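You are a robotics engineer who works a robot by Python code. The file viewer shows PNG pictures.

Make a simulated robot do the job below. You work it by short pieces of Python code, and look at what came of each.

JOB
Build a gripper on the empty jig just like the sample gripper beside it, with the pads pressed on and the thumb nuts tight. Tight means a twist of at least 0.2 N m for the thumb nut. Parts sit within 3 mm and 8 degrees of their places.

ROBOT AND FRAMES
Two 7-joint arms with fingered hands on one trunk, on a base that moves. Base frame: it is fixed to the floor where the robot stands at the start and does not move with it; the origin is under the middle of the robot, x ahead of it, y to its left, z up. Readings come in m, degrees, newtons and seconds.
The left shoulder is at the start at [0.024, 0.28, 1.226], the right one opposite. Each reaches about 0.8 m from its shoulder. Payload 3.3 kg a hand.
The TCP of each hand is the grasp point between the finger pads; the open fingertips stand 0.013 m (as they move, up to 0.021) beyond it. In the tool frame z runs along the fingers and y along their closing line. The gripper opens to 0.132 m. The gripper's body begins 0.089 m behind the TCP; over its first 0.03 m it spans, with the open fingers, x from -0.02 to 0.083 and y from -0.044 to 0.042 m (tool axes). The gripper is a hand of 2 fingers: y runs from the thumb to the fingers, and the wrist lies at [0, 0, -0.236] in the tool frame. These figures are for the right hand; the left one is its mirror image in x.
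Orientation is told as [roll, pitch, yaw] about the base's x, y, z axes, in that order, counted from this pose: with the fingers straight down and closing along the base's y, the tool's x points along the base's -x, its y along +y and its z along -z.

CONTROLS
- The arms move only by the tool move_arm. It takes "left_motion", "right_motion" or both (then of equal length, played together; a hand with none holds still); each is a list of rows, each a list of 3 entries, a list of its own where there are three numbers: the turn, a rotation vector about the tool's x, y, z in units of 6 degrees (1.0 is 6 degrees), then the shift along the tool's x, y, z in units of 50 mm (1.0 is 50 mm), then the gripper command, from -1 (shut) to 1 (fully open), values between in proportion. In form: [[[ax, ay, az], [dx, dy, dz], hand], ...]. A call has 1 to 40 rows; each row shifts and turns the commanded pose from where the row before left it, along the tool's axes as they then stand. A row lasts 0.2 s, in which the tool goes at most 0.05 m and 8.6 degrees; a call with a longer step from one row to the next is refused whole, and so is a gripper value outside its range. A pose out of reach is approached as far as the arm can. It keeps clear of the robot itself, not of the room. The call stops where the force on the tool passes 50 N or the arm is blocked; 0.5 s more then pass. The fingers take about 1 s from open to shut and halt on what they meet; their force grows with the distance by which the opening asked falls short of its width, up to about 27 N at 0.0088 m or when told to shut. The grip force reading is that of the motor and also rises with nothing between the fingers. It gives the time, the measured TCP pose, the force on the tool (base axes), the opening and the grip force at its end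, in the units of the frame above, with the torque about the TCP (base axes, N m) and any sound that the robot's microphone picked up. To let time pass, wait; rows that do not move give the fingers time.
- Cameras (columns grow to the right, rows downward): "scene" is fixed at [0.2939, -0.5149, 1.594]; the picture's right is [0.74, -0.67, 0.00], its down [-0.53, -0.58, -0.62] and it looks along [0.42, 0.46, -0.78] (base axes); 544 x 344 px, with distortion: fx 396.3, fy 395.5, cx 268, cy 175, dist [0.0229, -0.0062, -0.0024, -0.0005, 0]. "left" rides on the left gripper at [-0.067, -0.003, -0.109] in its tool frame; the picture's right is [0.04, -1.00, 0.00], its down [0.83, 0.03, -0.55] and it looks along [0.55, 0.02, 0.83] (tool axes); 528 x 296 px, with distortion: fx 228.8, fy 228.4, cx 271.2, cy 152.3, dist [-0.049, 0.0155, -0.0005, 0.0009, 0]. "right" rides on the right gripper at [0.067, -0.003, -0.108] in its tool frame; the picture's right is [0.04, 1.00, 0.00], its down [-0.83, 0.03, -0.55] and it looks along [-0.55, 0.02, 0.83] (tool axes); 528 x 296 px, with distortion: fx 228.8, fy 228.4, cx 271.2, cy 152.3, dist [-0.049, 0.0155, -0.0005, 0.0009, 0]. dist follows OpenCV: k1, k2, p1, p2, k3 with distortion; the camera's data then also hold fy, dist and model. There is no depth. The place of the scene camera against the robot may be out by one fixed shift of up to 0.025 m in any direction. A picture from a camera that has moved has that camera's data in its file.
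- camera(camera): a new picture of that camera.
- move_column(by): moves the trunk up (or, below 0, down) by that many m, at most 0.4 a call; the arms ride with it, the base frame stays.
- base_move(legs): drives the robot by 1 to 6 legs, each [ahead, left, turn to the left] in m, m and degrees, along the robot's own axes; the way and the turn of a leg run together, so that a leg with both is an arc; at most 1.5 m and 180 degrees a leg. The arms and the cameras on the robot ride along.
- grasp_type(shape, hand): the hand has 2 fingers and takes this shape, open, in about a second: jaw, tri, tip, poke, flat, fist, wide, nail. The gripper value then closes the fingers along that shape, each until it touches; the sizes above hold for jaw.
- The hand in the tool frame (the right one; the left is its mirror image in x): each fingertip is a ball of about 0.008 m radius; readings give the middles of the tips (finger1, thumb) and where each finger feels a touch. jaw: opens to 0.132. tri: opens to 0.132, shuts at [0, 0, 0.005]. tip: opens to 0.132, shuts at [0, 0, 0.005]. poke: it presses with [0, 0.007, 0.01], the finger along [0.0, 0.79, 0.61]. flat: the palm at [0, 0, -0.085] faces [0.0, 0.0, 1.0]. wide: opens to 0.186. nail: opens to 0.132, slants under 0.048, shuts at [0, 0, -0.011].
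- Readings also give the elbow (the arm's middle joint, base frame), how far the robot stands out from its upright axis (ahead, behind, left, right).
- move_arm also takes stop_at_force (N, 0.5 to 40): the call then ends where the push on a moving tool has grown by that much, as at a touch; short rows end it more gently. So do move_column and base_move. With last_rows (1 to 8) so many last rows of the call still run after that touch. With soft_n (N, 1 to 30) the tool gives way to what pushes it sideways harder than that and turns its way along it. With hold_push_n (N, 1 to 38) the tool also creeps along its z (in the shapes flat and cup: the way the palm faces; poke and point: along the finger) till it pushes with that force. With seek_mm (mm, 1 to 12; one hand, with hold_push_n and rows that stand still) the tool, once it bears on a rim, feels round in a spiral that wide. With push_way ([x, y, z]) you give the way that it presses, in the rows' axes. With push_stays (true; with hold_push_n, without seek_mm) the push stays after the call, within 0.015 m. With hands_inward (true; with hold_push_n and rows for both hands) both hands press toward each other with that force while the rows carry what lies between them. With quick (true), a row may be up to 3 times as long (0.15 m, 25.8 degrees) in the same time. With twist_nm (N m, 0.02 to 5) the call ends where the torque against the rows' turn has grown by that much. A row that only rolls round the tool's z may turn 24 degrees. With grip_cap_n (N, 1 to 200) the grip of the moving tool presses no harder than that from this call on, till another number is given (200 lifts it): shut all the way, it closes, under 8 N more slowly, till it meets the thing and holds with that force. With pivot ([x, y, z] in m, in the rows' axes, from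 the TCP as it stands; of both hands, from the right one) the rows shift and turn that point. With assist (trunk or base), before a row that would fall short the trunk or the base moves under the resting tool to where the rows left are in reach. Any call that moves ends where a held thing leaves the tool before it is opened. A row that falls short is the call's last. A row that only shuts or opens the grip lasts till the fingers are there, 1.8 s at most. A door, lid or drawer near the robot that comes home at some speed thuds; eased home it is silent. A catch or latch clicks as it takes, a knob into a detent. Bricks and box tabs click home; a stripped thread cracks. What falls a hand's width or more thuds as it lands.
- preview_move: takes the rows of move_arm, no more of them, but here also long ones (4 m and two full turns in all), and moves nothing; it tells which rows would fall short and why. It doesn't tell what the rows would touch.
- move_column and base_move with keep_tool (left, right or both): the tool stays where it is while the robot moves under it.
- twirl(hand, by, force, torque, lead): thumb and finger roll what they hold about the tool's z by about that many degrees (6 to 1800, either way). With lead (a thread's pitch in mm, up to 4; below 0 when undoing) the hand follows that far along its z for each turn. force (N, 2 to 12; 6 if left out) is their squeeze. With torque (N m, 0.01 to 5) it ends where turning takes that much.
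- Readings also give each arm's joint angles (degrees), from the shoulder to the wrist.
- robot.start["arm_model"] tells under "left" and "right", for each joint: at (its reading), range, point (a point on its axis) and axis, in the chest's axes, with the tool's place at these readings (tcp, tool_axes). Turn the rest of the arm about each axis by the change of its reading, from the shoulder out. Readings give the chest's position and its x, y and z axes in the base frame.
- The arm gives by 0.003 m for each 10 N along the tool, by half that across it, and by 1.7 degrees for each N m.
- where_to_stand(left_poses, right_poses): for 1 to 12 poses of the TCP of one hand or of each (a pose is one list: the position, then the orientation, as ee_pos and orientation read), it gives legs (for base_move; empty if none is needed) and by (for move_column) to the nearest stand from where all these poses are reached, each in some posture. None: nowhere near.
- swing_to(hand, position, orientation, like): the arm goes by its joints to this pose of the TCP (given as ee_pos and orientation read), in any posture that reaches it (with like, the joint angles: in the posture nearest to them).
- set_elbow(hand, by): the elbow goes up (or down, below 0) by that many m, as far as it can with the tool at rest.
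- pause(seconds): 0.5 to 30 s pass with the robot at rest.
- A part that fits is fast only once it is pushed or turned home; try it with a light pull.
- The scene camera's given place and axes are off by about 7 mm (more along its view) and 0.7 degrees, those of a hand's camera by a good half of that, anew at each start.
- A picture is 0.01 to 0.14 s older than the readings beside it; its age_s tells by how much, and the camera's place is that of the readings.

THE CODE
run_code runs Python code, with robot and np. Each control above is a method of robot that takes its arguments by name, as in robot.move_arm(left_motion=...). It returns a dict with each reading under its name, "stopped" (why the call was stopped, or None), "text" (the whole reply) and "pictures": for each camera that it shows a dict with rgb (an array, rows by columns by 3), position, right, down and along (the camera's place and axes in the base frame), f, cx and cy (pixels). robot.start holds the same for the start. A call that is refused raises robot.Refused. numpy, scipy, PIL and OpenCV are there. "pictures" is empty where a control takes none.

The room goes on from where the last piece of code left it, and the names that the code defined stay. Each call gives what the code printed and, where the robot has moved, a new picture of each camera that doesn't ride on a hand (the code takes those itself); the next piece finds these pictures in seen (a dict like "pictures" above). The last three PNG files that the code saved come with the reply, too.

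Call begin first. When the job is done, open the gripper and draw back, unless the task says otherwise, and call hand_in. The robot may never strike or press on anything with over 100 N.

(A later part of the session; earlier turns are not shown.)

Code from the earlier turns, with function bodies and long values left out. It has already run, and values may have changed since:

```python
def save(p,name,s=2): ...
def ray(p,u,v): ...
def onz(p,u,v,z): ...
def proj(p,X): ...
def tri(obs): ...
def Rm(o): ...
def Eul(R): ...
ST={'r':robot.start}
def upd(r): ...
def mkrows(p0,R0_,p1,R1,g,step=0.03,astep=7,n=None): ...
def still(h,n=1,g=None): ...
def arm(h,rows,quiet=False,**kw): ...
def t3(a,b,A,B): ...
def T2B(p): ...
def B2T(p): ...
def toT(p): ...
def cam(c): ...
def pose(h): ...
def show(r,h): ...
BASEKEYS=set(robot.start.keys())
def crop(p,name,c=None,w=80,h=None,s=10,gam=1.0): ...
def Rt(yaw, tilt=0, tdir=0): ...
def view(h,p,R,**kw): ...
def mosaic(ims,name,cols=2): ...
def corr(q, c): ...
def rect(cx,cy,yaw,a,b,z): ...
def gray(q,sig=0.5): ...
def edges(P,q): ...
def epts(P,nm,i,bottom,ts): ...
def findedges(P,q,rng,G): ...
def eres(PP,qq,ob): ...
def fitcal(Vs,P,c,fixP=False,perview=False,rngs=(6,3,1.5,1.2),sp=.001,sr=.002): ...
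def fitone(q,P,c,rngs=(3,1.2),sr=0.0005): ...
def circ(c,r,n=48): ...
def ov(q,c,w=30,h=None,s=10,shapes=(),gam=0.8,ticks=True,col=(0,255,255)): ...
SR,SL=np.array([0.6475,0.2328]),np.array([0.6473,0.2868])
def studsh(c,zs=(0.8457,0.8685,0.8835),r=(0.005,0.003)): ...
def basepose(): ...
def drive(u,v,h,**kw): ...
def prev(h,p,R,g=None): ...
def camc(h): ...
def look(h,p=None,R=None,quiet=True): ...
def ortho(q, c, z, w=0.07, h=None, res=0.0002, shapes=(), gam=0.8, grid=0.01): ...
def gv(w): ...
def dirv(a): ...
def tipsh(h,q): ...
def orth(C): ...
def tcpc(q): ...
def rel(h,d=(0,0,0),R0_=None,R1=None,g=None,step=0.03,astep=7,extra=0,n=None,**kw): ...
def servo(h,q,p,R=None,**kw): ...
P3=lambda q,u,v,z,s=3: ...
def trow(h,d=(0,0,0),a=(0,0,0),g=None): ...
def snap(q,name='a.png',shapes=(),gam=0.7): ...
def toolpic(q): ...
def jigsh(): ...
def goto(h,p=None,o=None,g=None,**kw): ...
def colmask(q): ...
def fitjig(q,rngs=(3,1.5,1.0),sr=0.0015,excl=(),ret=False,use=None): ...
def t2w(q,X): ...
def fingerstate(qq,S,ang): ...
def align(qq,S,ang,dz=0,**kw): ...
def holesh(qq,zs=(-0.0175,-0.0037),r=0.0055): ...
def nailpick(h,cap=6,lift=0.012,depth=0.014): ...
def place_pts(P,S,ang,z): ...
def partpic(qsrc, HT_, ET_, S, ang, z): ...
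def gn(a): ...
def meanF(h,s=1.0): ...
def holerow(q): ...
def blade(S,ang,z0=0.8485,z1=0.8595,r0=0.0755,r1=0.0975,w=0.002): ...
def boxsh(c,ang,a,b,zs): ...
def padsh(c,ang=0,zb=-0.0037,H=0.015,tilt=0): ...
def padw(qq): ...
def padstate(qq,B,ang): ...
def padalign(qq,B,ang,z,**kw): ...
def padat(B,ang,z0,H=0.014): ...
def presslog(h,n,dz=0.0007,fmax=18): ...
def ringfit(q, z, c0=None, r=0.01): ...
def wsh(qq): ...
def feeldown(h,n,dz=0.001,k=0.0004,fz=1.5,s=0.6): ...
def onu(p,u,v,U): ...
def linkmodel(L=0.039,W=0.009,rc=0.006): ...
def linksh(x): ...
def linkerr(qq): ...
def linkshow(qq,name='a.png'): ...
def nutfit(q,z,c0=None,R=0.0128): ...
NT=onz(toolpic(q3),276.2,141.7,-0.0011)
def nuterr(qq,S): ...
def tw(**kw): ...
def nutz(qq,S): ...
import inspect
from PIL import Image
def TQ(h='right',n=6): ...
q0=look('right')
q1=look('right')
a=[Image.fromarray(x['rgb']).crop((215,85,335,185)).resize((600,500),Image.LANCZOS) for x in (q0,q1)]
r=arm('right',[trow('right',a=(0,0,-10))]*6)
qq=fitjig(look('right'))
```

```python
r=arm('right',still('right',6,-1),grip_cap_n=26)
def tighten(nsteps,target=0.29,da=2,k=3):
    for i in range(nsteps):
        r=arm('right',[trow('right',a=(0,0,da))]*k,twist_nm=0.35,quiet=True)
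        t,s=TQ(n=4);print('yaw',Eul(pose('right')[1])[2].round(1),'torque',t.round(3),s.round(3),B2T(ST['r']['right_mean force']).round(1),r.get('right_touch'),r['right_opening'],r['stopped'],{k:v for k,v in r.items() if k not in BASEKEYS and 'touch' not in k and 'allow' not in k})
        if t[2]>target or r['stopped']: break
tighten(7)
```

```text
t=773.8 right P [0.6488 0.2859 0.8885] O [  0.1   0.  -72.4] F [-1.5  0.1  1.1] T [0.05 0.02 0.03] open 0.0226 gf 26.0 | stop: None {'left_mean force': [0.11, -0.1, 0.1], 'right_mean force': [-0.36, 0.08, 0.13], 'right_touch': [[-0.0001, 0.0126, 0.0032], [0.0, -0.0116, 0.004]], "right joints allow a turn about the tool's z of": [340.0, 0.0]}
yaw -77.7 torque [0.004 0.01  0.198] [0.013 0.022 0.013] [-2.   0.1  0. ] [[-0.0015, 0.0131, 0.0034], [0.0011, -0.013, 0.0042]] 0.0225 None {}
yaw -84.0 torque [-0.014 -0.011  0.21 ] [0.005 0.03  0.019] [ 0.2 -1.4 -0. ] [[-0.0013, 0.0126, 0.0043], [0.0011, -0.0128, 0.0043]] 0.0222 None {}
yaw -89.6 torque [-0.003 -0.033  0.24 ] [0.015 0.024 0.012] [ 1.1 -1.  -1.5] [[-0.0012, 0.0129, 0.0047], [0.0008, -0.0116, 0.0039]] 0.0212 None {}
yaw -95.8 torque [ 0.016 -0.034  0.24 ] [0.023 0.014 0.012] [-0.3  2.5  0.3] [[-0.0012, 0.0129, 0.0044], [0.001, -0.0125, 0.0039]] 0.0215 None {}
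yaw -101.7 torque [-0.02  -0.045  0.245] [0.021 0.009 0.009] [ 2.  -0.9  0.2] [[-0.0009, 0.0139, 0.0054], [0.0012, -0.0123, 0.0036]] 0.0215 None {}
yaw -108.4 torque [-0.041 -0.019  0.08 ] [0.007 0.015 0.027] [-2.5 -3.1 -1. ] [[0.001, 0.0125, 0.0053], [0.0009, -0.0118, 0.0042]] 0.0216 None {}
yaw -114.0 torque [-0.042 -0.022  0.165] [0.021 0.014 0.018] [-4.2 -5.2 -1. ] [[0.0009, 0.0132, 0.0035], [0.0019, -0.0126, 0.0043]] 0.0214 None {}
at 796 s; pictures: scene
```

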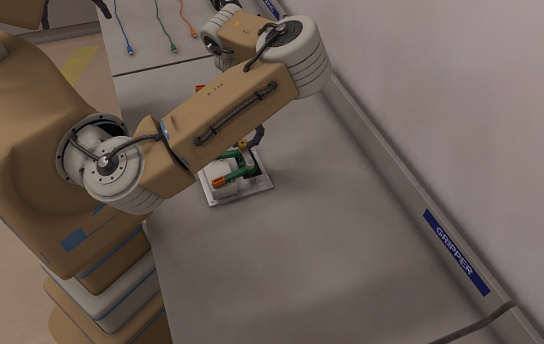

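```python
r=arm('right',still('right',4,gv(0.036)))
r=arm('right',[trow('right',a=(0,0,-8))]*5)
qq=fitjig(look('right'));print(tcpc(qq)[0],pose('right')[0]);zt=nutz(qq,SL)
from scipy.ndimage import map_coordinates
def knurl(qq,S,z=0.8895,save=None):
    c=nutfit(qq,z,[*S,0]);res=0.0001
    a=ortho(qq,c,z,w=0.018,h=0.018,res=res,grid=None,gam=1).astype(float)
    yl=a[...,0]+a[...,1]-2*a[...,2]
    th=np.radians(np.arange(0,360,0.5))
    out=[]
    rr=np.arange(0.0120,0.0134,0.0001)
    # u up, v left
    I=np.array([map_coordinates(yl,[180-0.5-r*np.cos(th)/res,180-0.5-r*np.sin(th)/res],order=1) for r in rr]).mean(0)
    F=np.fft.rfft(I-I.mean());k=np.arange(14,40);kk=k[np.argmax(abs(F[k]))]
    if save: Image.fromarray(a.astype(np.uint8)).resize((720,720)).save(save)
    return kk,abs(F[k]).round(0),(-np.degrees(np.angle(F[kk]))/kk)%(360/kk)
print(knurl(qq,SL,zt,'k.png'))
```

```text
t=798.8 right P [0.6458 0.2822 0.8875] O [   0.1   -0.1 -114. ] F [ 0.  -0.1  0. ] T [ 0.05 -0.   -0.03] open 0.0371 gf 0.0 | stop: None {'left_mean force': [0.11, 0.07, 0.03], 'right_mean force': [0.05, -0.31, 0.09], "right joints allow a turn about the tool's z of": [300.0, -50.0]}
t=800.2 right P [0.6491 0.2848 0.8881] O [  0.2  -0.1 -74.3] F [-0.3 -0.1  0.7] T [0.01 0.   0.04] open 0.0371 gf 0.0 | stop: None {"right joints allow a turn about the tool's z of": [340.0, -10.0]}
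fit n [ 0  3 14  0  0  3 11 10] res 0.19 shift mm [ 1.  -1.1 -0.4] rot [ 0.01  0.03 -0.08]
[0.6478 0.2862 0.8885] [0.6491 0.2848 0.8881]
nut top z 0.8897 side err mm 0.33
(np.int64(24), array([  33.,  133.,   85.,  105.,   96.,  177.,   68.,  274.,  410.,  539., 1482.,  256.,  194.,  166.,  173.,  104.,  148.,   74.,   33.,   70.,
        102.,   53.,   42.,   35.,   31.,   25.]), np.float64(10.511180914943075))
at 801 s; pictures: scene, k.png
```

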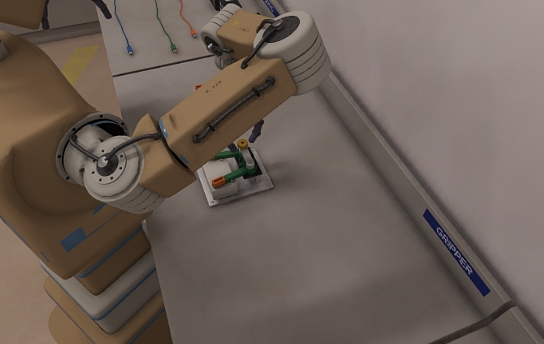

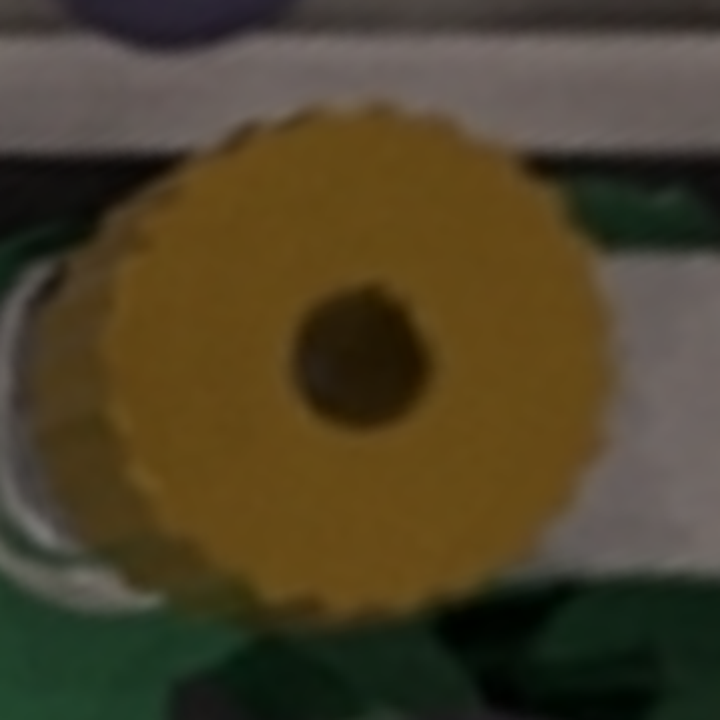

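```python
rel('right',[-0.0004,0.0006,0],quiet=True)
r=arm('right',still('right',6,-1),grip_cap_n=200)
def tighten2(S,nsteps,target=0.3,da=3):
    for i in range(nsteps+1):
        if i: r=arm('right',[trow('right',a=(0,0,da/2))]*2,twist_nm=0.4,quiet=True)
        else: r=ST['r']
        t,s=TQ(n=4);F=B2T(ST['r']['right_mean force']);rr=ST['r']
        qq=camc('right');yw=Eul(tcpc(qq)[1])[2]
        c=nutfit(qq,0.8895,[*S,0]);k=knurl(qq,S)
        print('yaw %.1f'%yw,'Tz %.3f'%t[2],t[:2].round(2),'F',F.round(1),'knurl',k[0],round(k[2],1),'rel',round((k[2]-yw)%15,1),rr.get('right_touch'),rr['right_opening'],rr['right_finger_force'],r['stopped'],{k:v for k,v in r.items() if k not in BASEKEYS and 'touch' not in k and 'allow' not in k and 'mean' not in k})
        if t[2]>target or r['stopped']: break
tighten2(SL,6)
```

```text
t=803.4 right P [0.6472 0.2849 0.8876] O [  0.2  -0.1 -74.3] F [-1.   0.1  0.3] T [ 0.   -0.01  0.15] open 0.0225 gf 26.8 | stop: None {'left_mean force': [-0.05, 0.08, -0.13], 'right_mean force': [-0.72, -0.04, 0.08], 'right_touch': [[-0.0005, 0.0139, 0.0047], [0.0011, -0.0124, 0.004]], "right joints allow a turn about the tool's z of": [340.0, -10.0]}
yaw -74.4 Tz 0.140 [0. 0.] F [-1.5 -0.2  0. ] knurl 24 9.8 rel 9.2 [[-0.0003, 0.014, 0.0039], [0.001, -0.0127, 0.0045]] 0.0225 27.1 None {}
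yaw -77.1 Tz 0.120 [ 0.01 -0.02] F [-2.5 -2.8 -0.2] knurl 24 9.7 rel 11.8 [[0.0003, 0.0139, 0.0036], [0.0013, -0.0118, 0.0044]] 0.0226 27.4 None {}
yaw -80.2 Tz 0.083 [-0.01 -0.03] F [-1.8 -4.5  0.1] knurl 24 9.8 rel 15.0 [[0.0014, 0.0139, 0.0046], [0.001, -0.0118, 0.0043]] 0.0225 27.1 None {}
yaw -83.1 Tz 0.168 [-0.01 -0.01] F [-2.3 -6.3  0.4] knurl 24 9.9 rel 3.0 [[0.0005, 0.0128, 0.0035], [0.0023, -0.0122, 0.0039]] 0.0225 26.3 None {}
yaw -86.2 Tz 0.102 [-0.03 -0.01] F [-2.8 -5.1  0.3] knurl 24 9.7 rel 5.9 [[0.0008, 0.0133, 0.004], [-0.0004, -0.0124, 0.0037]] 0.0226 26.8 None {}
yaw -89.2 Tz 0.075 [-0.    0.01] F [-2.7 -1.9 -0.6] knurl 24 10.3 rel 9.5 [[0.0005, 0.0128, 0.0038], [-0.0009, -0.012, 0.0037]] 0.0225 27.1 None {}
yaw -92.1 Tz 0.122 [-0.01  0.  ] F [-2.3 -2.1 -1.9] knurl 14 22.6 rel 9.8 [[0.0, 0.014, 0.0044], [0.0002, -0.0119, 0.0044]] 0.0225 26.9 None {}
at 822 s; pictures: scene
```

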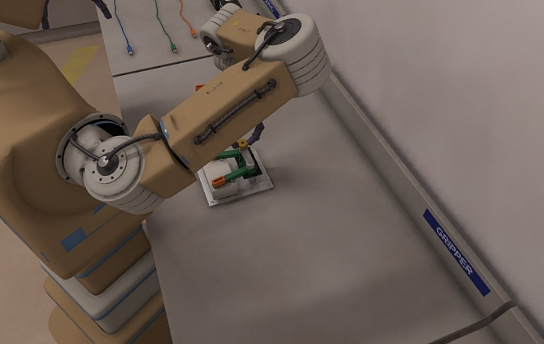

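```python
r=arm('right',still('right',4,gv(0.036)))
r=arm('right',[trow('right',a=(0,0,-8))]*2)
qq=fitjig(look('right'));print(tcpc(qq)[0],pose('right')[0]);zt=nutz(qq,SL);print(knurl(qq,SL,zt)[2])
servo('right',qq,[SL[0],SL[1],0.8888],quiet=True)
qq=fitjig(look('right'));print(tcpc(qq)[0],pose('right')[0])
r=tw(by=40,force=12,torque=0.3,lead=1.0)
print(r['text'])
qq=fitjig(look('right'));print(tcpc(qq)[0],pose('right')[0]);zt=nutz(qq,SL);print(knurl(qq,SL,zt))
```

```text
t=823.8 right P [0.6482 0.2865 0.8911] O [  0.5   0.1 -92.3] F [ 0.9 -0.1 -0.7] T [-0.01  0.04 -0.01] open 0.0368 gf 0.0 | stop: None {'left_mean force': [-0.02, 0.14, -0.19], 'right_mean force': [-0.65, -0.14, -1.16], "right joints allow a turn about the tool's z of": [320.0, -20.0]}
t=824.6 right P [0.6472 0.2865 0.8896] O [  0.3  -0.2 -76.2] F [ 0.  -0.1  0.4] T [ 0.03 -0.01  0.05] open 0.0368 gf 0.1 | stop: None {"right joints allow a turn about the tool's z of": [340.0, -10.0]}
fit n [ 0  3 14  0  0  3 13 10] res 0.19 shift mm [ 0.3 -0.7 -1.4] rot [ 0.01  0.04 -0.31]
[0.6464 0.2883 0.8896] [0.6461 0.2862 0.8887]
nut top z 0.8896 side err mm 0.35
10.406284501742704
servo d(mm) [ 0.9 -1.5 -0.8]
fit n [ 0  4 14  0  0  3 12 10] res 0.29 shift mm [-0.2  0.2 -1.3] rot [ 0.01  0.02 -0.33]
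[0.6475 0.2871 0.8895] [0.6488 0.2856 0.8892]
t=832.5 right P [0.649  0.2852 0.8887] O [   0.3    0.1 -116.2] F [-0.7  0.6  1.1] T [ 0.02 -0.02  0.  ] open 0.0315 gf 0.1 | stop: None {'left_mean force': [-0.18, -0.06, -0.02], 'right_mean force': [0.95, 0.17, 0.41], 'fingers rolled': 40.0, 'strokes': 1}
time: 832.5
left_ee_pos: [0.5768, 0.5097, 1.0501]
left_orientation: [0.4, 0.4, 69.6]
left_ft_force: [-0.7, -0.2, 0.1]
left_mean force: [-0.18, -0.06, -0.02]
left_wrist_torque: [0.01, -0.02, 0.01]
left_opening: 0.1322
left_finger_force: 0.1
left_shape: jaw
left_fingertips: [[-0.0001, 0.0746, 0.0052], [0.0, -0.0749, 0.005]]
left_joint angles: [156.3, 41.0, -123.6, 121.5, -78.4, 45.2, -48.4]
left_elbow: [0.3972, 0.6318, 1.3463]
right_ee_pos: [0.7083, 0.03, 0.8887]
right_orientation: [0.3, 0.1, -137.5]
right_ft_force: [-0.4, 0.8, 1.1]
right_mean force: [0.95, 0.17, 0.41]
right_wrist_torque: [0.01, -0.02, 0.0]
right_opening: 0.0315
right_finger_force: 0.1
right_shape: tip
right_fingertips: [[-0.0002, 0.0236, 0.005], [0.0001, -0.0246, 0.0052]]
right_joint angles: [113.2, 25.3, -105.8, 113.2, -76.6, 14.1, -126.6]
right_elbow: [0.6678, -0.1681, 1.2288]
trunk travel left (down, up): [-0.429, 0.332]
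robot x, y, heading: [0.3217, 0.1631, 8.8]
stands out: [0.44, 0.304, 0.526, 0.442]
chest position: [0.3338, 0.1657, 1.1422]
chest axes: [[0.9869, 0.1549, -0.0457], [-0.155, 0.9879, -0.0005], [0.045, 0.0076, 0.999]]
fingers rolled: 40.0
strokes: 1
fit n [ 0  5 14  0  0  1 14  2] res 0.17 shift mm [-0.5  0.1 -1.3] rot [-0.01  0.01 -0.17]
[0.6475 0.2862 0.8883] [0.649  0.2852 0.8887]
nut top z 0.8895 side err mm 0.14
(np.int64(24), array([ 322.,  128.,  374.,  226.,  265.,  226.,  326.,  420.,  567., 1055., 3269.,  199.,  321.,  277.,  272.,  123.,  196.,  181.,  185.,  131.,
         83.,   97.,  119.,  131.,   65.,   92.]), np.float64(9.982095419266034))
at 833 s; pictures: scene
```

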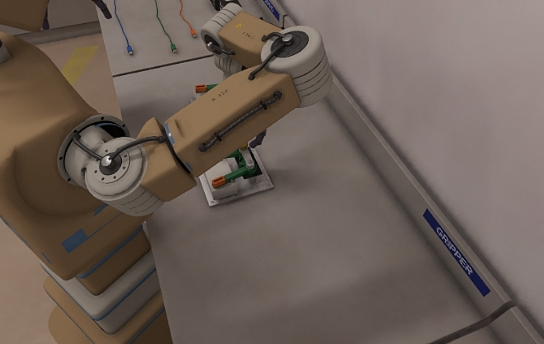

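```python
def kn(S,z=0.8895):
    qq=camc('right');c=nutfit(qq,z,[*S,0]);res=0.0001
    a=ortho(qq,c,z,w=0.018,h=0.018,res=res,grid=None,gam=1).astype(float)
    yl=a[...,0]+a[...,1]-2*a[...,2];th=np.radians(np.arange(0,360,0.5));rr=np.arange(0.0120,0.0134,0.0001)
    I=np.array([map_coordinates(yl,[179.5-r*np.cos(th)/res,179.5-r*np.sin(th)/res],order=1) for r in rr]).mean(0)
    F=np.fft.rfft(I-I.mean());return round((-np.degrees(np.angle(F[24]))/24)%15,1)
def yawnow(): return round(Eul(pose('right')[1])[2],1)
def back(to=-72):
    arm('right',still('right',4,gv(0.036)),quiet=True)
    d=yawnow()-to;d=(d+180)%360-180;n=int(abs(d)/10)+1
    arm('right',[trow('right',a=(0,0,d/n))]*n,quiet=True)
def centre(S,z=0.8888):
    for i in range(3):
        qq=fitjig(look('right'));p=tcpc(qq)[0]
        if np.linalg.norm(p-[*S,z])<0.0007: break
        servo('right',qq,[S[0],S[1],z],quiet=True)
    print('centre',p)
back();centre(SL)
print('knurl',kn(SL))
r=arm('right',still('right',6,-1),grip_cap_n=200)
print(TQ(n=2)[0])
r=arm('right',[trow('right',a=(0,0,3))]*14,twist_nm=0.2)
print(yawnow(),TQ(n=2)[0],kn(SL))
```

```text
fit n [ 0  3 14  0  0  3 10 10] res 0.21 shift mm [ 0.2 -1.5 -0.2] rot [ 0.01  0.02 -0.24]
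servo d(mm) [-1.   0.4 -0.8]
fit n [ 0  3 14  1  0  3 11 10] res 0.16 shift mm [ 1.4 -0.5 -0.9] rot [ 0.01  0.03 -0.23]
servo d(mm) [ 0.5 -0.4  0.6]
fit n [ 0  3 14  1  0  3  9 10] res 0.22 shift mm [ 0.9  0.3 -1.4] rot [ 0.01  0.03 -0.22]
servo d(mm) [ 0.5  0.5 -0.5]
centre [0.6468 0.2863 0.8893]
knurl 9.9
t=840.4 right P [0.6475 0.2851 0.8865] O [  0.4  -0.3 -71.9] F [-1.9 -1.3 -0.4] T [0.   0.02 0.08] open 0.0202 gf 27.5 | stop: None {'left_mean force': [0.13, 0.08, 0.1], 'right_mean force': [-0.84, 0.23, 0.13], 'right_touch': [[-0.0014, 0.0139, 0.0056], [0.0014, -0.0118, 0.0045]], "right joints allow a turn about the tool's z of": [340.0, 0.0]}
[ 0.0083 -0.0075  0.1   ]
t=845.5 right P [0.6474 0.2849 0.8861] O [   0.    -0.1 -102. ] F [-2.6 -2.2  0. ] T [-0.02  0.02  0.24] open 0.0203 gf 26.4 | stop: stopped in row 11 (right hand): the torque grew by the amount asked; the commanded pose is now the measured one {'right_touch': [[0.0002, 0.013, 0.004], [0.0002, -0.0117, 0.0044]], "right joints allow a turn about the tool's z of": [310.0, -30.0], 'stopped in row 11 (right hand)': 'the torque grew by the amount asked; the commanded pose is now the measured one'}
-102.0 [-0.0129  0.0057  0.245 ] 8.2
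at 847 s; pictures: scene
```

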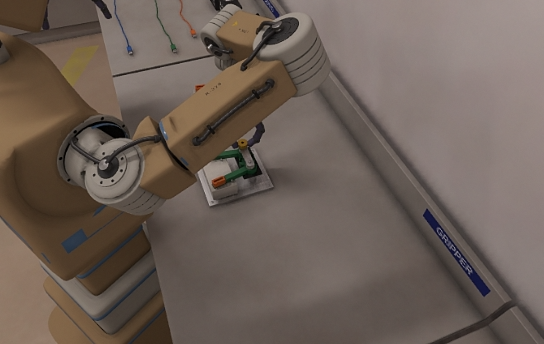

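```python
def step(S,da,n=1,tn=0.4):
    r=arm('right',[trow('right',a=(0,0,da))]*n,twist_nm=tn,quiet=True)
    t0=B2T(r['right_wrist_torque'])[2]
    t,s=TQ(n=3);rr=ST['r']
    print('yaw',yawnow(),'Tz %.2f %.3f'%(t0,t[2]),t[:2].round(2),'F',B2T(rr['right_mean force']).round(1),'knurl',kn(S),rr.get('right_touch'),rr['right_opening'],rr['right_finger_force'],r['stopped'],{k:v for k,v in r.items() if k not in BASEKEYS and 'touch' not in k and 'allow' not in k and 'mean' not in k})
    return t[2]
for i in range(4):
    if step(SL,2,2)>0.33: break
q=camc('right');Image.fromarray(q['rgb']).crop((205,75,345,195)).resize((840,720),Image.LANCZOS).save('r.png')
```

```text
yaw -105.5 Tz 0.34 0.363 [0.   0.01] F [-1.6 -1.   0.6] knurl 7.8 [[-0.0001, 0.0129, 0.0042], [0.001, -0.0116, 0.004]] 0.0202 27.0 None {}
at 849 s; pictures: scene, r.png
```

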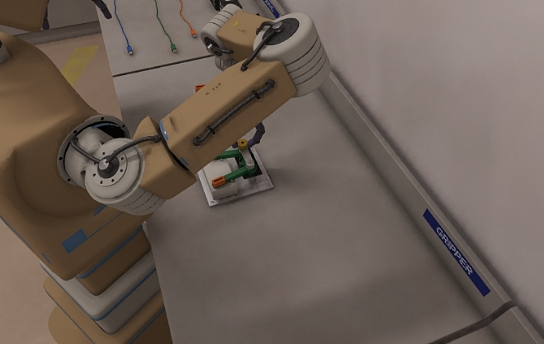

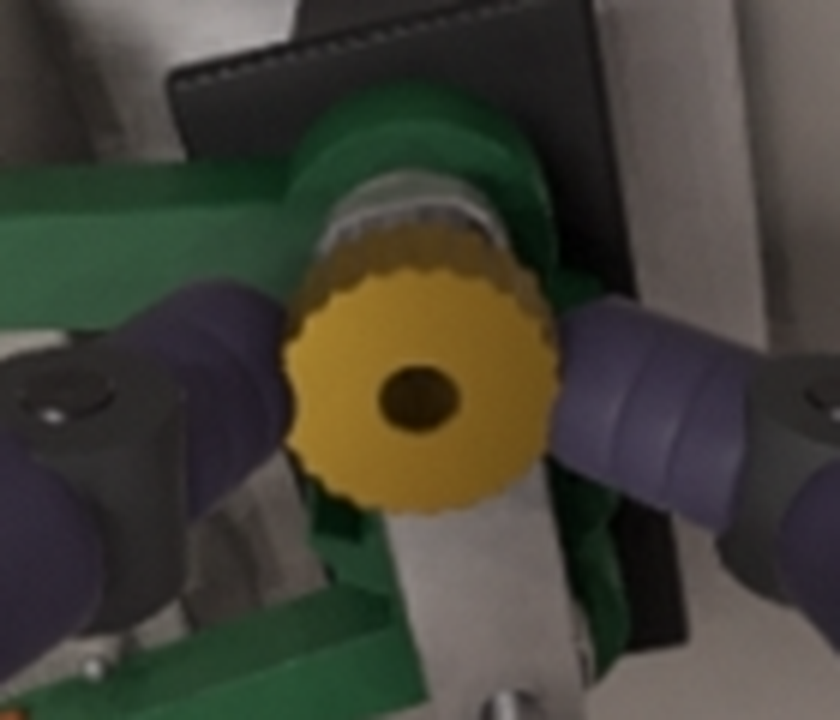

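```python
r=arm('right',[trow('right',a=(0,0,-1))]*1,quiet=True)
r=arm('right',still('right',4,gv(0.038)))
print('knurl',kn(SL))
r=rel('right',[0,0,0.06])
qq=fitjig(look('right'));nutz(qq,SL)
Image.fromarray(qq['rgb']).resize((1056,592),Image.LANCZOS).save('r.png')
print(basepose())
for yw in (270,225,180,135,90,45):
    try:
        print(yw,prev('right',[0.447,0.305,0.95],Rt(yw)))
    except Exception as e: print(yw,e)
```

```text
t=850.6 right P [0.6492 0.2858 0.8873] O [   0.    -0.2 -105.5] F [-0.7  1.1  0.8] T [-0.02  0.    0.01] open 0.039 gf 0.0 | stop: None {'left_mean force': [0.08, -0.14, -0.03], 'right_mean force': [-0.36, 0.14, 0.21], "right joints allow a turn about the tool's z of": [310.0, -40.0]}
knurl 8.7
t=851.5 right P [0.6468 0.2843 0.9481] O [   0.1   -0.1 -105.5] F [ 1.4 -0.4  0.2] T [-0.03  0.01  0.  ] open 0.039 gf 0.0 | stop: None {"right joints allow a turn about the tool's z of": [310.0, -40.0]}
fit n [ 1  7 14  1  1  5 14  4] res 0.16 shift mm [-0.6 -0.6 -1.6] rot [-0.01  0.01 -0.15]
nut top z 0.8898 side err mm 0.07
(np.float64(0.24047879222412835), np.float64(0.26881676006236016), 30.1)
270 every row is in reach
right fingertips at the last pose, as now bent (base frame): [[0.553, 0.111, 0.944], [0.502, 0.131, 0.944]]
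225 every row is in reach
right fingertips at the last pose, as now bent (base frame): [[0.539, 0.096, 0.944], [0.516, 0.147, 0.944]]
180 every row is in reach
right fingertips at the last pose, as now bent (base frame): [[0.518, 0.096, 0.944], [0.538, 0.147, 0.944]]
135 every row is in reach
right fingertips at the last pose, as now bent (base frame): [[0.503, 0.11, 0.943], [0.553, 0.132, 0.944]]
90 every row is in reach
right fingertips at the last pose, as now bent (base frame): [[0.503, 0.131, 0.944], [0.554, 0.111, 0.944]]
45 right hand would fall short: row 9, 10, 11, 12, 13, 14, 15, 16, 17, 18, 19 (row 9: joint 3, 7 at its end (1 is at the shoulder); short by 0.006 m and 6.0 degrees; the last pose is in reach with the trunk moved by 0.15 m; with assist the robot looks for a place from which the rows are in reach)
right fingertips at the last pose, as now bent (base frame): [[0.517, 0.146, 0.944], [0.539, 0.096, 0.944]]
at 852 s; pictures: scene, r.png
```

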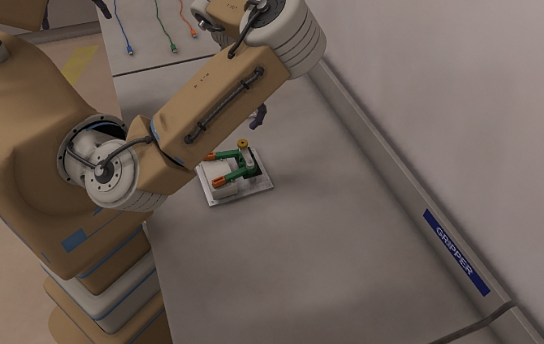

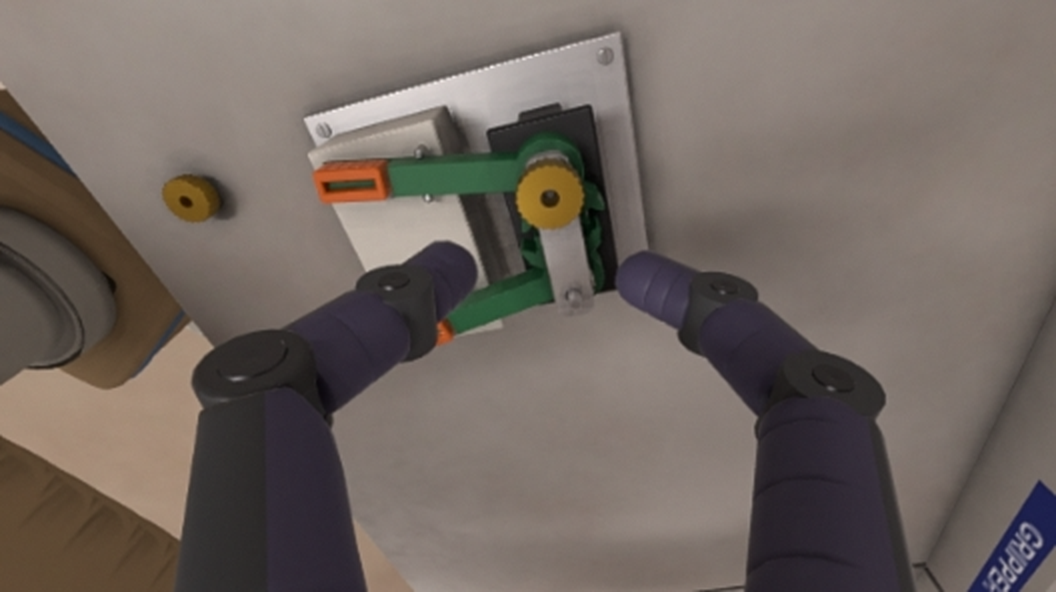

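```python
goto('right',[0.447,0.305,0.95],Rt(225))
print(prev('right',[0.447,0.305,0.817],Rt(225)))
q=look('right',[0.447,0.305,0.87],Rt(225))
c=nutfit(q,0.8183,[0.447,0.305,0]);print(c,tcpc(q)[0])
Image.fromarray(q['rgb']).resize((1056,592),Image.LANCZOS).save('r.png')
Image.fromarray(ortho(q,c,0.8183,w=0.03,res=0.0001,shapes=[[c]])).save('o.png')
```

```text
t=853.8 right P [0.4471 0.3055 0.9506] O [   0.2    0.2 -134.6] F [0.  0.2 0.5] T [-0.01  0.01  0.  ] open 0.039 gf 0.0 | stop: None {"right joints allow a turn about the tool's z of": [160.0, -110.0]}
every row is in reach
right fingertips at the last pose, as now bent (base frame): [[0.538, 0.096, 0.811], [0.516, 0.147, 0.811]]
[0.4457 0.3059 0.8183] [0.446  0.307  0.8706]
at 855 s; pictures: scene, r.png, o.png
```

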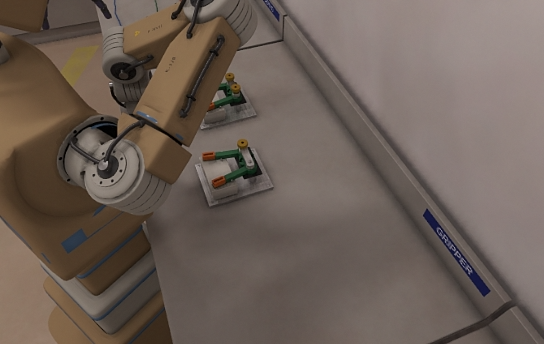

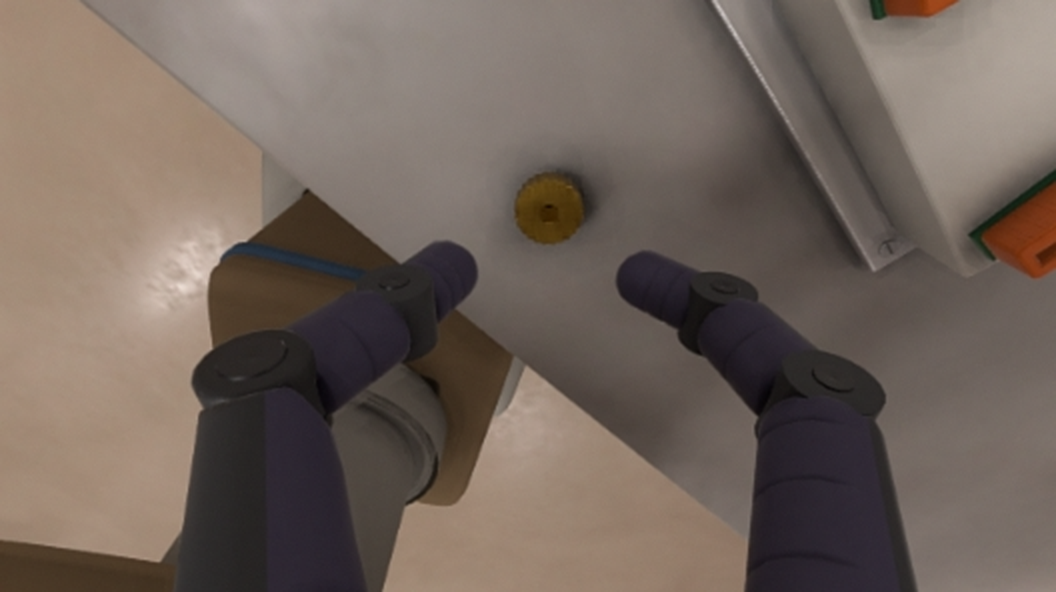

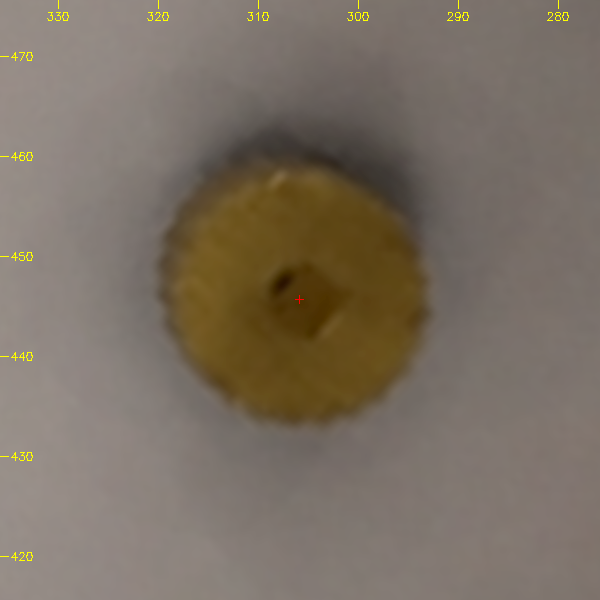

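```python
servo('right',q,[c[0],c[1],0.832],quiet=True)
q=look('right');c=nutfit(q,0.8183,c);print(c,tcpc(q)[0])
servo('right',q,[c[0],c[1],0.8175],stop_at_force=4)
q=look('right');c=nutfit(q,0.8183,c);print(c,tcpc(q)[0],pose('right')[0])
Image.fromarray(q['rgb']).resize((1056,592),Image.LANCZOS).save('r.png')
Image.fromarray(ortho(q,c,0.8183,w=0.03,res=0.0001,shapes=[[c]])).save('o.png')
```

```text
servo d(mm) [ -0.4  -1.2 -38.6]
[0.4421 0.2959 0.8183] [0.4483 0.3039 0.8328]
servo d(mm) [ -6.2  -8.  -15.3]
t=857.9 right P [0.4425 0.2956 0.8152] O [   0.    0. -135.] F [ 0.7 -0.2  0.3] T [ 0.01 -0.01  0.02] open 0.039 gf 0.0 | stop: None {"right joints allow a turn about the tool's z of": [230.0, -110.0]}
[0.4455 0.3059 0.8183] [0.4412 0.2962 0.8171] [0.4424 0.2956 0.8151]
at 858 s; pictures: scene, r.png, o.png
```

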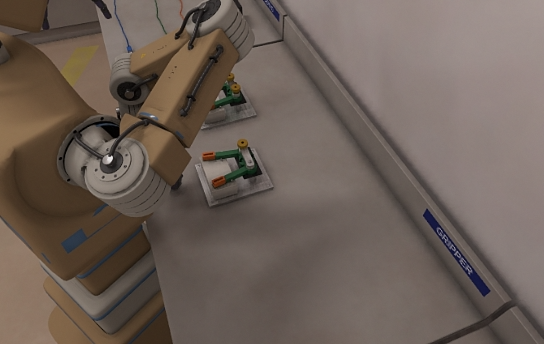

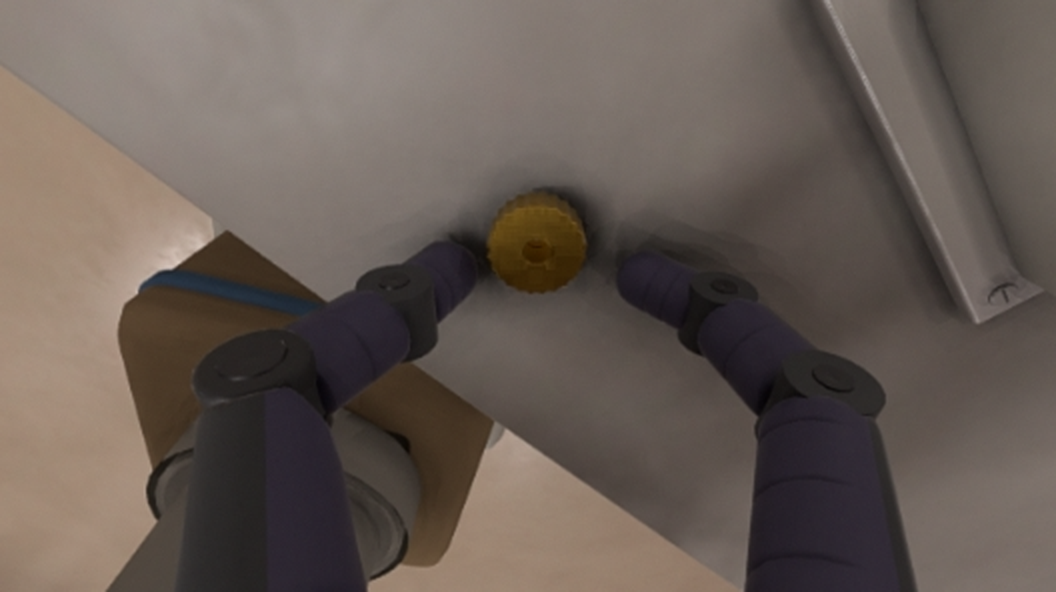

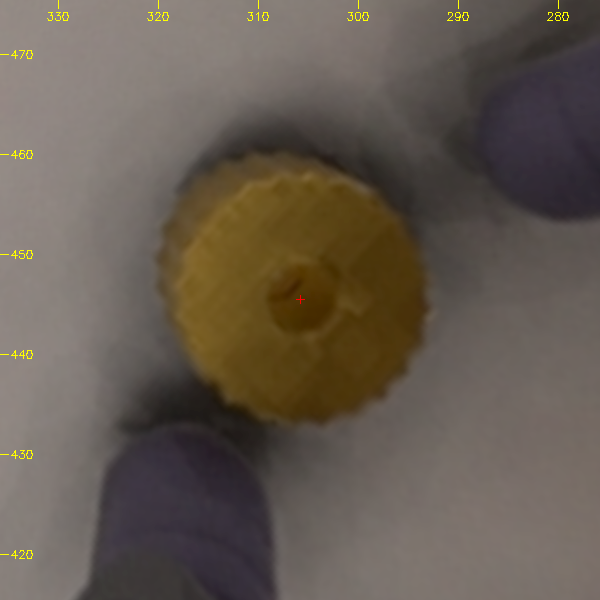

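```python
c=np.array([0.4456,0.3057,0.8183])
servo('right',q,[c[0],c[1],0.8178],step=0.004)
q=look('right');print(nutfit(q,0.8183,c),tcpc(q)[0],pose('right')[0])
Image.fromarray(q['rgb']).resize((1056,592),Image.LANCZOS).save('r.png')
Image.fromarray(ortho(q,c,0.8183,w=0.03,res=0.0001,shapes=[[c],circ(c,0.0128)] if False else [[c]])).save('o.png')
```

```text
servo d(mm) [4.4 9.5 0.7]
t=859.2 right P [0.4462 0.3042 0.8155] O [   0.    -0.1 -135. ] F [ 0.   0.5 -0.1] T [ 0.04 -0.01  0.03] open 0.039 gf 0.1 | stop: None {"right joints allow a turn about the tool's z of": [230.0, -110.0]}
[0.4375 0.3005 0.8183] [0.4446 0.3061 0.8167] [0.4462 0.3042 0.8156]
at 860 s; pictures: scene, r.png, o.png
```

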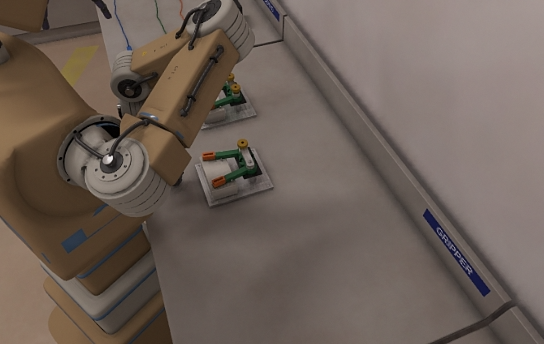

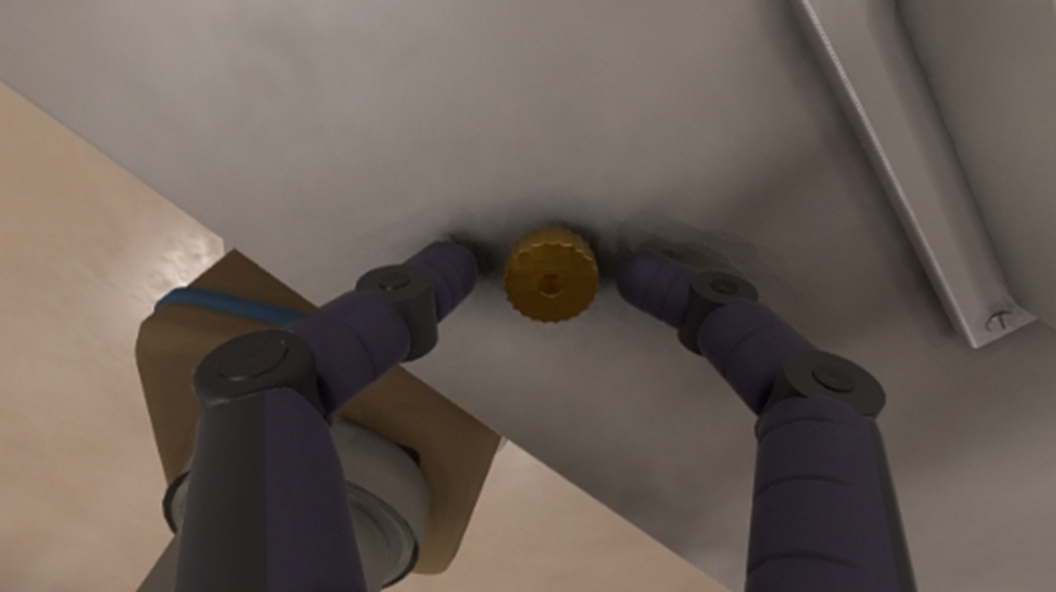

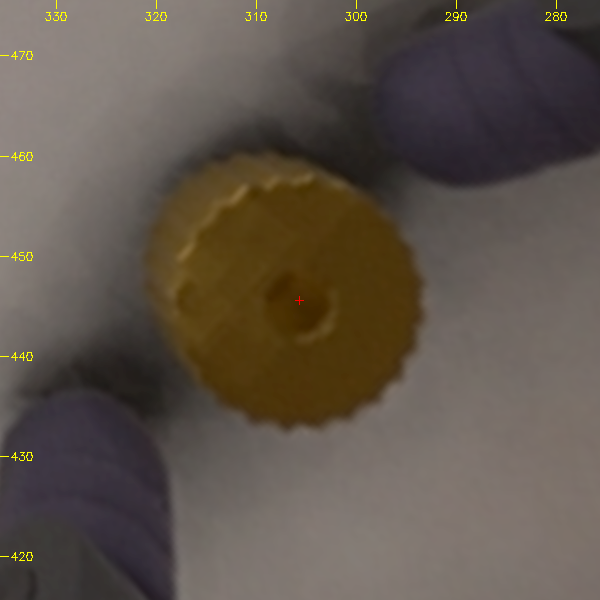

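```python
rel('right',[0.0006,-0.0002,0.0003],quiet=True)
r=arm('right',still('right',6,-1),grip_cap_n=6)
r=rel('right',[0,0,0.03],step=0.006)
r=rel('right',[0,0,0.07],step=0.012)
q=look('right')
Image.fromarray(q['rgb']).resize((1056,592),Image.LANCZOS).save('r.png')
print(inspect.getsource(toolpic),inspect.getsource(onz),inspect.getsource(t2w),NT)
Image.fromarray(q['rgb']).crop((235,105,315,175)).resize((800,700),Image.BICUBIC).save('o.png')
```

```text
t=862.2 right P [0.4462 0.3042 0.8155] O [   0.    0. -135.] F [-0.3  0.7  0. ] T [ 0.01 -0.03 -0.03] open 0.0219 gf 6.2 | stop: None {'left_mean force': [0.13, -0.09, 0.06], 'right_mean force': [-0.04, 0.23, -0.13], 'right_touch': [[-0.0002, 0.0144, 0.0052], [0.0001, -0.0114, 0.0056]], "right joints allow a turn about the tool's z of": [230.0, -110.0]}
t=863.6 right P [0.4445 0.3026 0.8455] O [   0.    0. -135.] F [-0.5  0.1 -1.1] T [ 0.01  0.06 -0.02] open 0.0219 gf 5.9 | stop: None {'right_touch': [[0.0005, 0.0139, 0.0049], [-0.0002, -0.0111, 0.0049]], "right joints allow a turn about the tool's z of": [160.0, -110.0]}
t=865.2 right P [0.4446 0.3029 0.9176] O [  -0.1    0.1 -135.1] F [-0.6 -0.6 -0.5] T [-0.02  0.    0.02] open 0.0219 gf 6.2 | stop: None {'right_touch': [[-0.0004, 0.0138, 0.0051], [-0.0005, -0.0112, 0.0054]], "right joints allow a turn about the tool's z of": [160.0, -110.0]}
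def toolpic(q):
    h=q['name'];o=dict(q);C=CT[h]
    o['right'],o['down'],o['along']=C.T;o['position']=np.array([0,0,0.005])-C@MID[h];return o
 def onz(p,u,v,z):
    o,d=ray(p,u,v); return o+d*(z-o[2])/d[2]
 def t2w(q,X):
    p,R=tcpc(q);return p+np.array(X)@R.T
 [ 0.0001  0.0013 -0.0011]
at 866 s; pictures: scene, r.png, o.png
```

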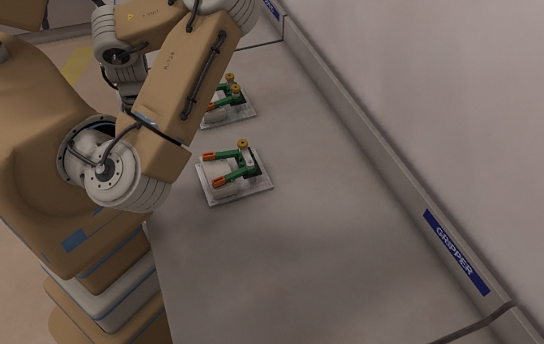

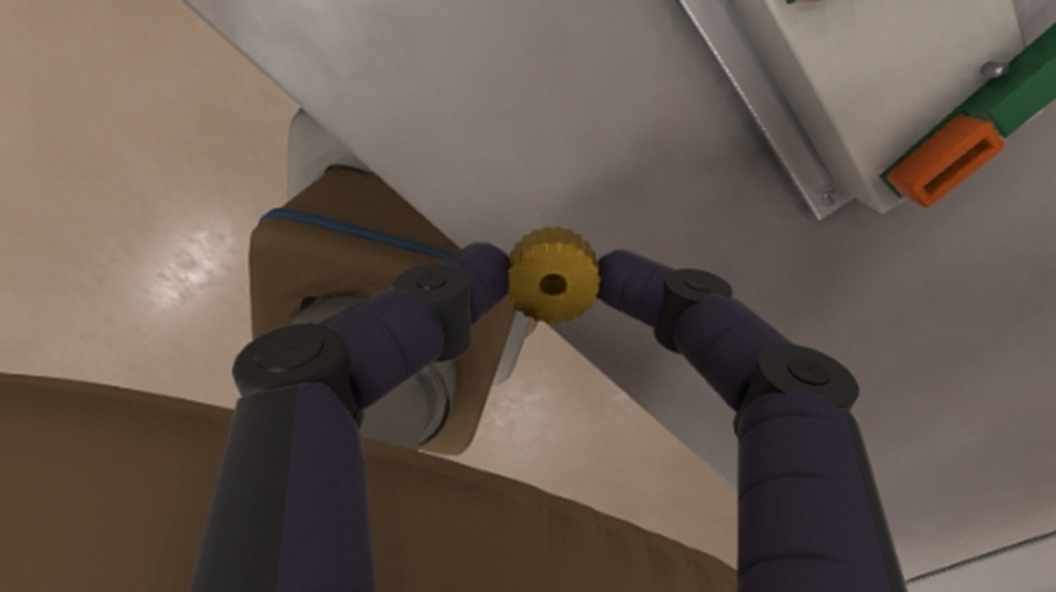

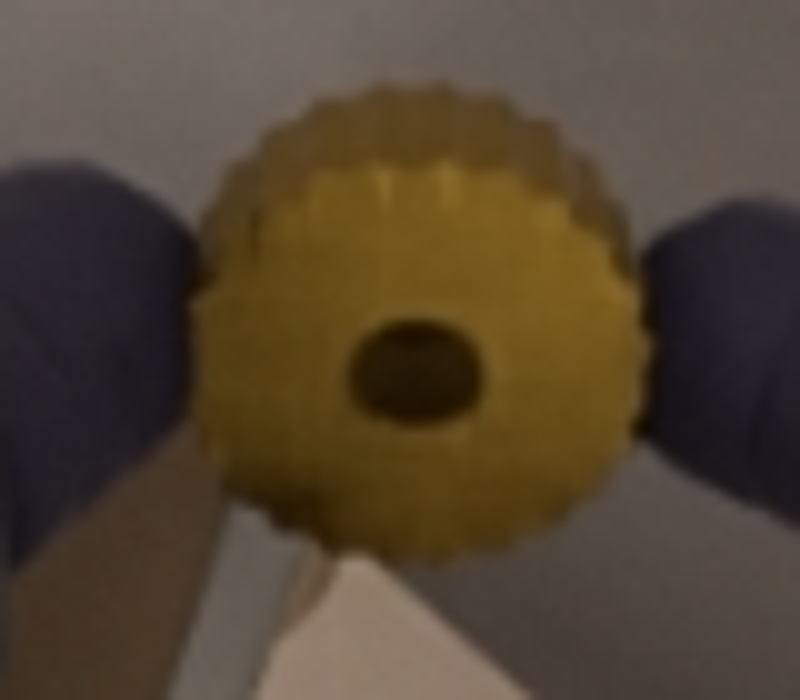

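```python
NT=onz(toolpic(q),276.1,141.7,-0.0013);print(NT)
goto('right',[0.50,0.27,0.925],Rt(235),step=0.01,astep=3,quiet=True)
goto('right',[SR[0],SR[1],0.92],Rt(265),step=0.01,astep=3)
qq=fitjig(look('right'));e=nuterr(qq,SR)
Image.fromarray(qq['rgb']).resize((1056,592),Image.LANCZOS).save('r.png')
Image.fromarray(qq['rgb']).crop((235,105,315,175)).resize((800,700),Image.BICUBIC).save('o.png')
```

```text
[ 0.0003  0.0012 -0.0013]
t=871.2 right P [0.6495 0.2318 0.9214] O [  0.1   0.  -95. ] F [-0.6 -0.7 -0.2] T [ 0.01 -0.01 -0.02] open 0.0219 gf 6.1 | stop: None {'right_touch': [[-0.0004, 0.0141, 0.0052], [-0.0006, -0.0112, 0.005]], "right joints allow a turn about the tool's z of": [320.0, -20.0]}
fit n [ 2 10  0  4  2  6  0 10] res 0.14 shift mm [ 0.4 -0.5 -0.9] rot [ 0.   -0.01  0.  ]
nut bottom z 0.9076 err mm [ 2.43 -0.65] ori [  0.14   0.02 -94.83]
at 872 s; pictures: scene, r.png, o.png
```

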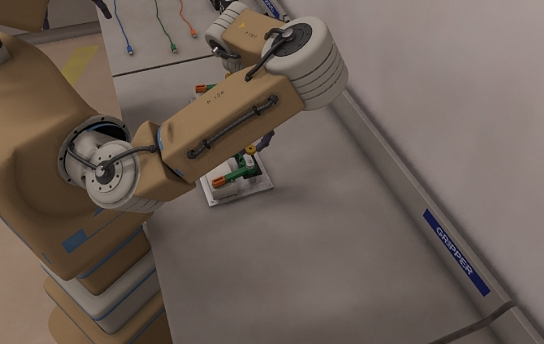

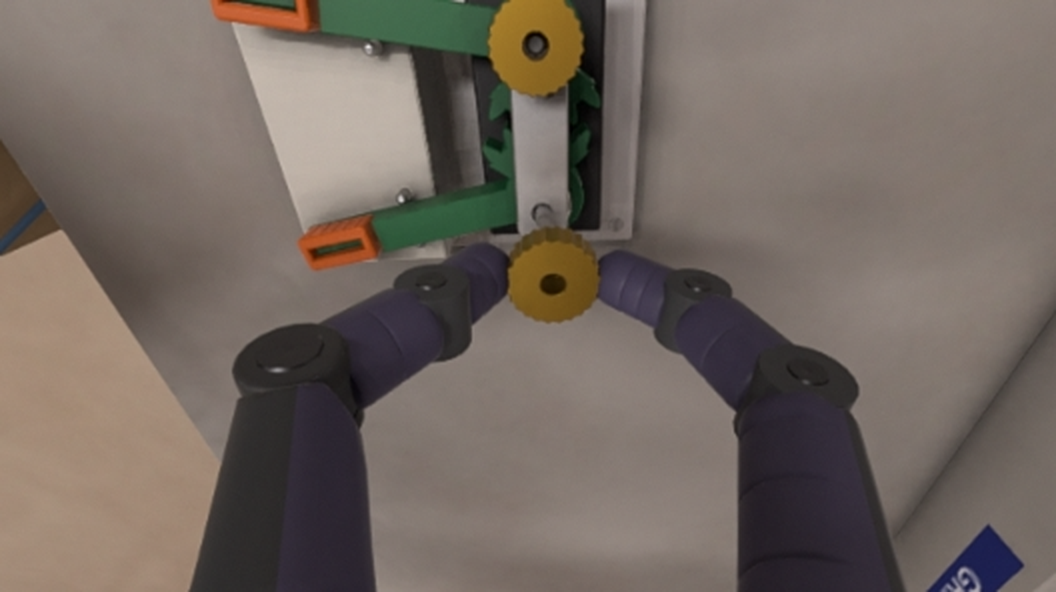

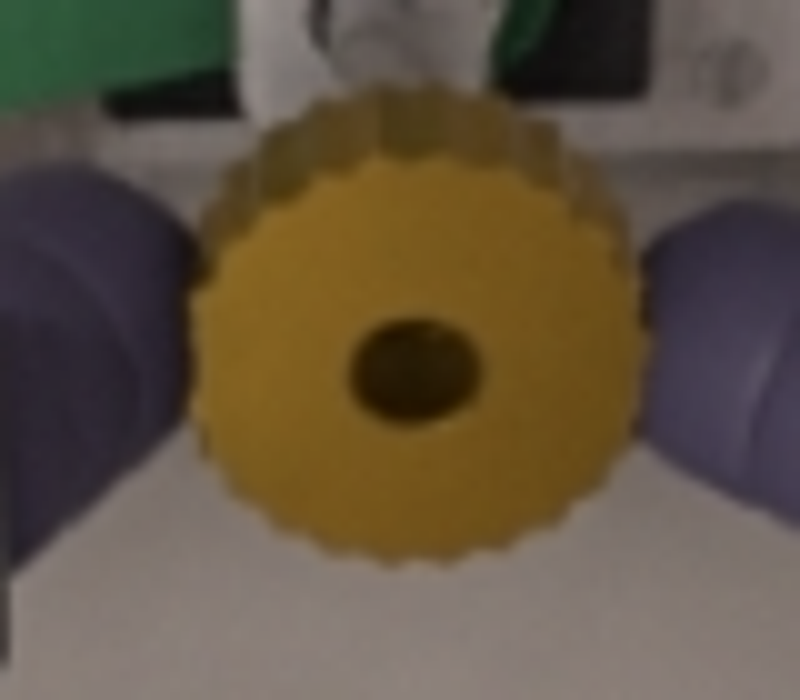

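```python
rel('right',[-e[0],-e[1],-0.012],step=0.005,quiet=True)
qq=fitjig(look('right'));e=nuterr(qq,SR)
rel('right',[-e[0],-e[1],-0.006],step=0.003,quiet=True)
qq=fitjig(look('right'));e=nuterr(qq,SR)
rel('right',[-e[0],-e[1],-0.003],step=0.003,quiet=True)
qq=fitjig(look('right'));e=nuterr(qq,SR);print(pose('right')[0])
Image.fromarray(qq['rgb']).resize((1056,592),Image.LANCZOS).save('r.png')
```

```text
fit n [ 1 10  0  4  0  6  0 10] res 0.15 shift mm [ 0.3 -1.  -1. ] rot [ 0.    0.01 -0.02]
nut bottom z 0.8947 err mm [-0.69 -0.55] ori [ -0.03   0.05 -94.89]
fit n [ 0 11  0  4  0  6  0 10] res 0.14 shift mm [ 0.1 -0.  -0.9] rot [ 0.01  0.   -0.02]
nut bottom z 0.889 err mm [0.51 2.48] ori [  0.15  -0.06 -94.89]
fit n [ 0 10  0  4  0  6  0 10] res 0.16 shift mm [-0.4 -0.4 -2. ] rot [ 0.01  0.01 -0.02]
nut bottom z 0.8856 err mm [-0.65 -1.57] ori [  0.04  -0.07 -94.88]
[0.6467 0.2307 0.9008]
at 876 s; pictures: scene, r.png
```

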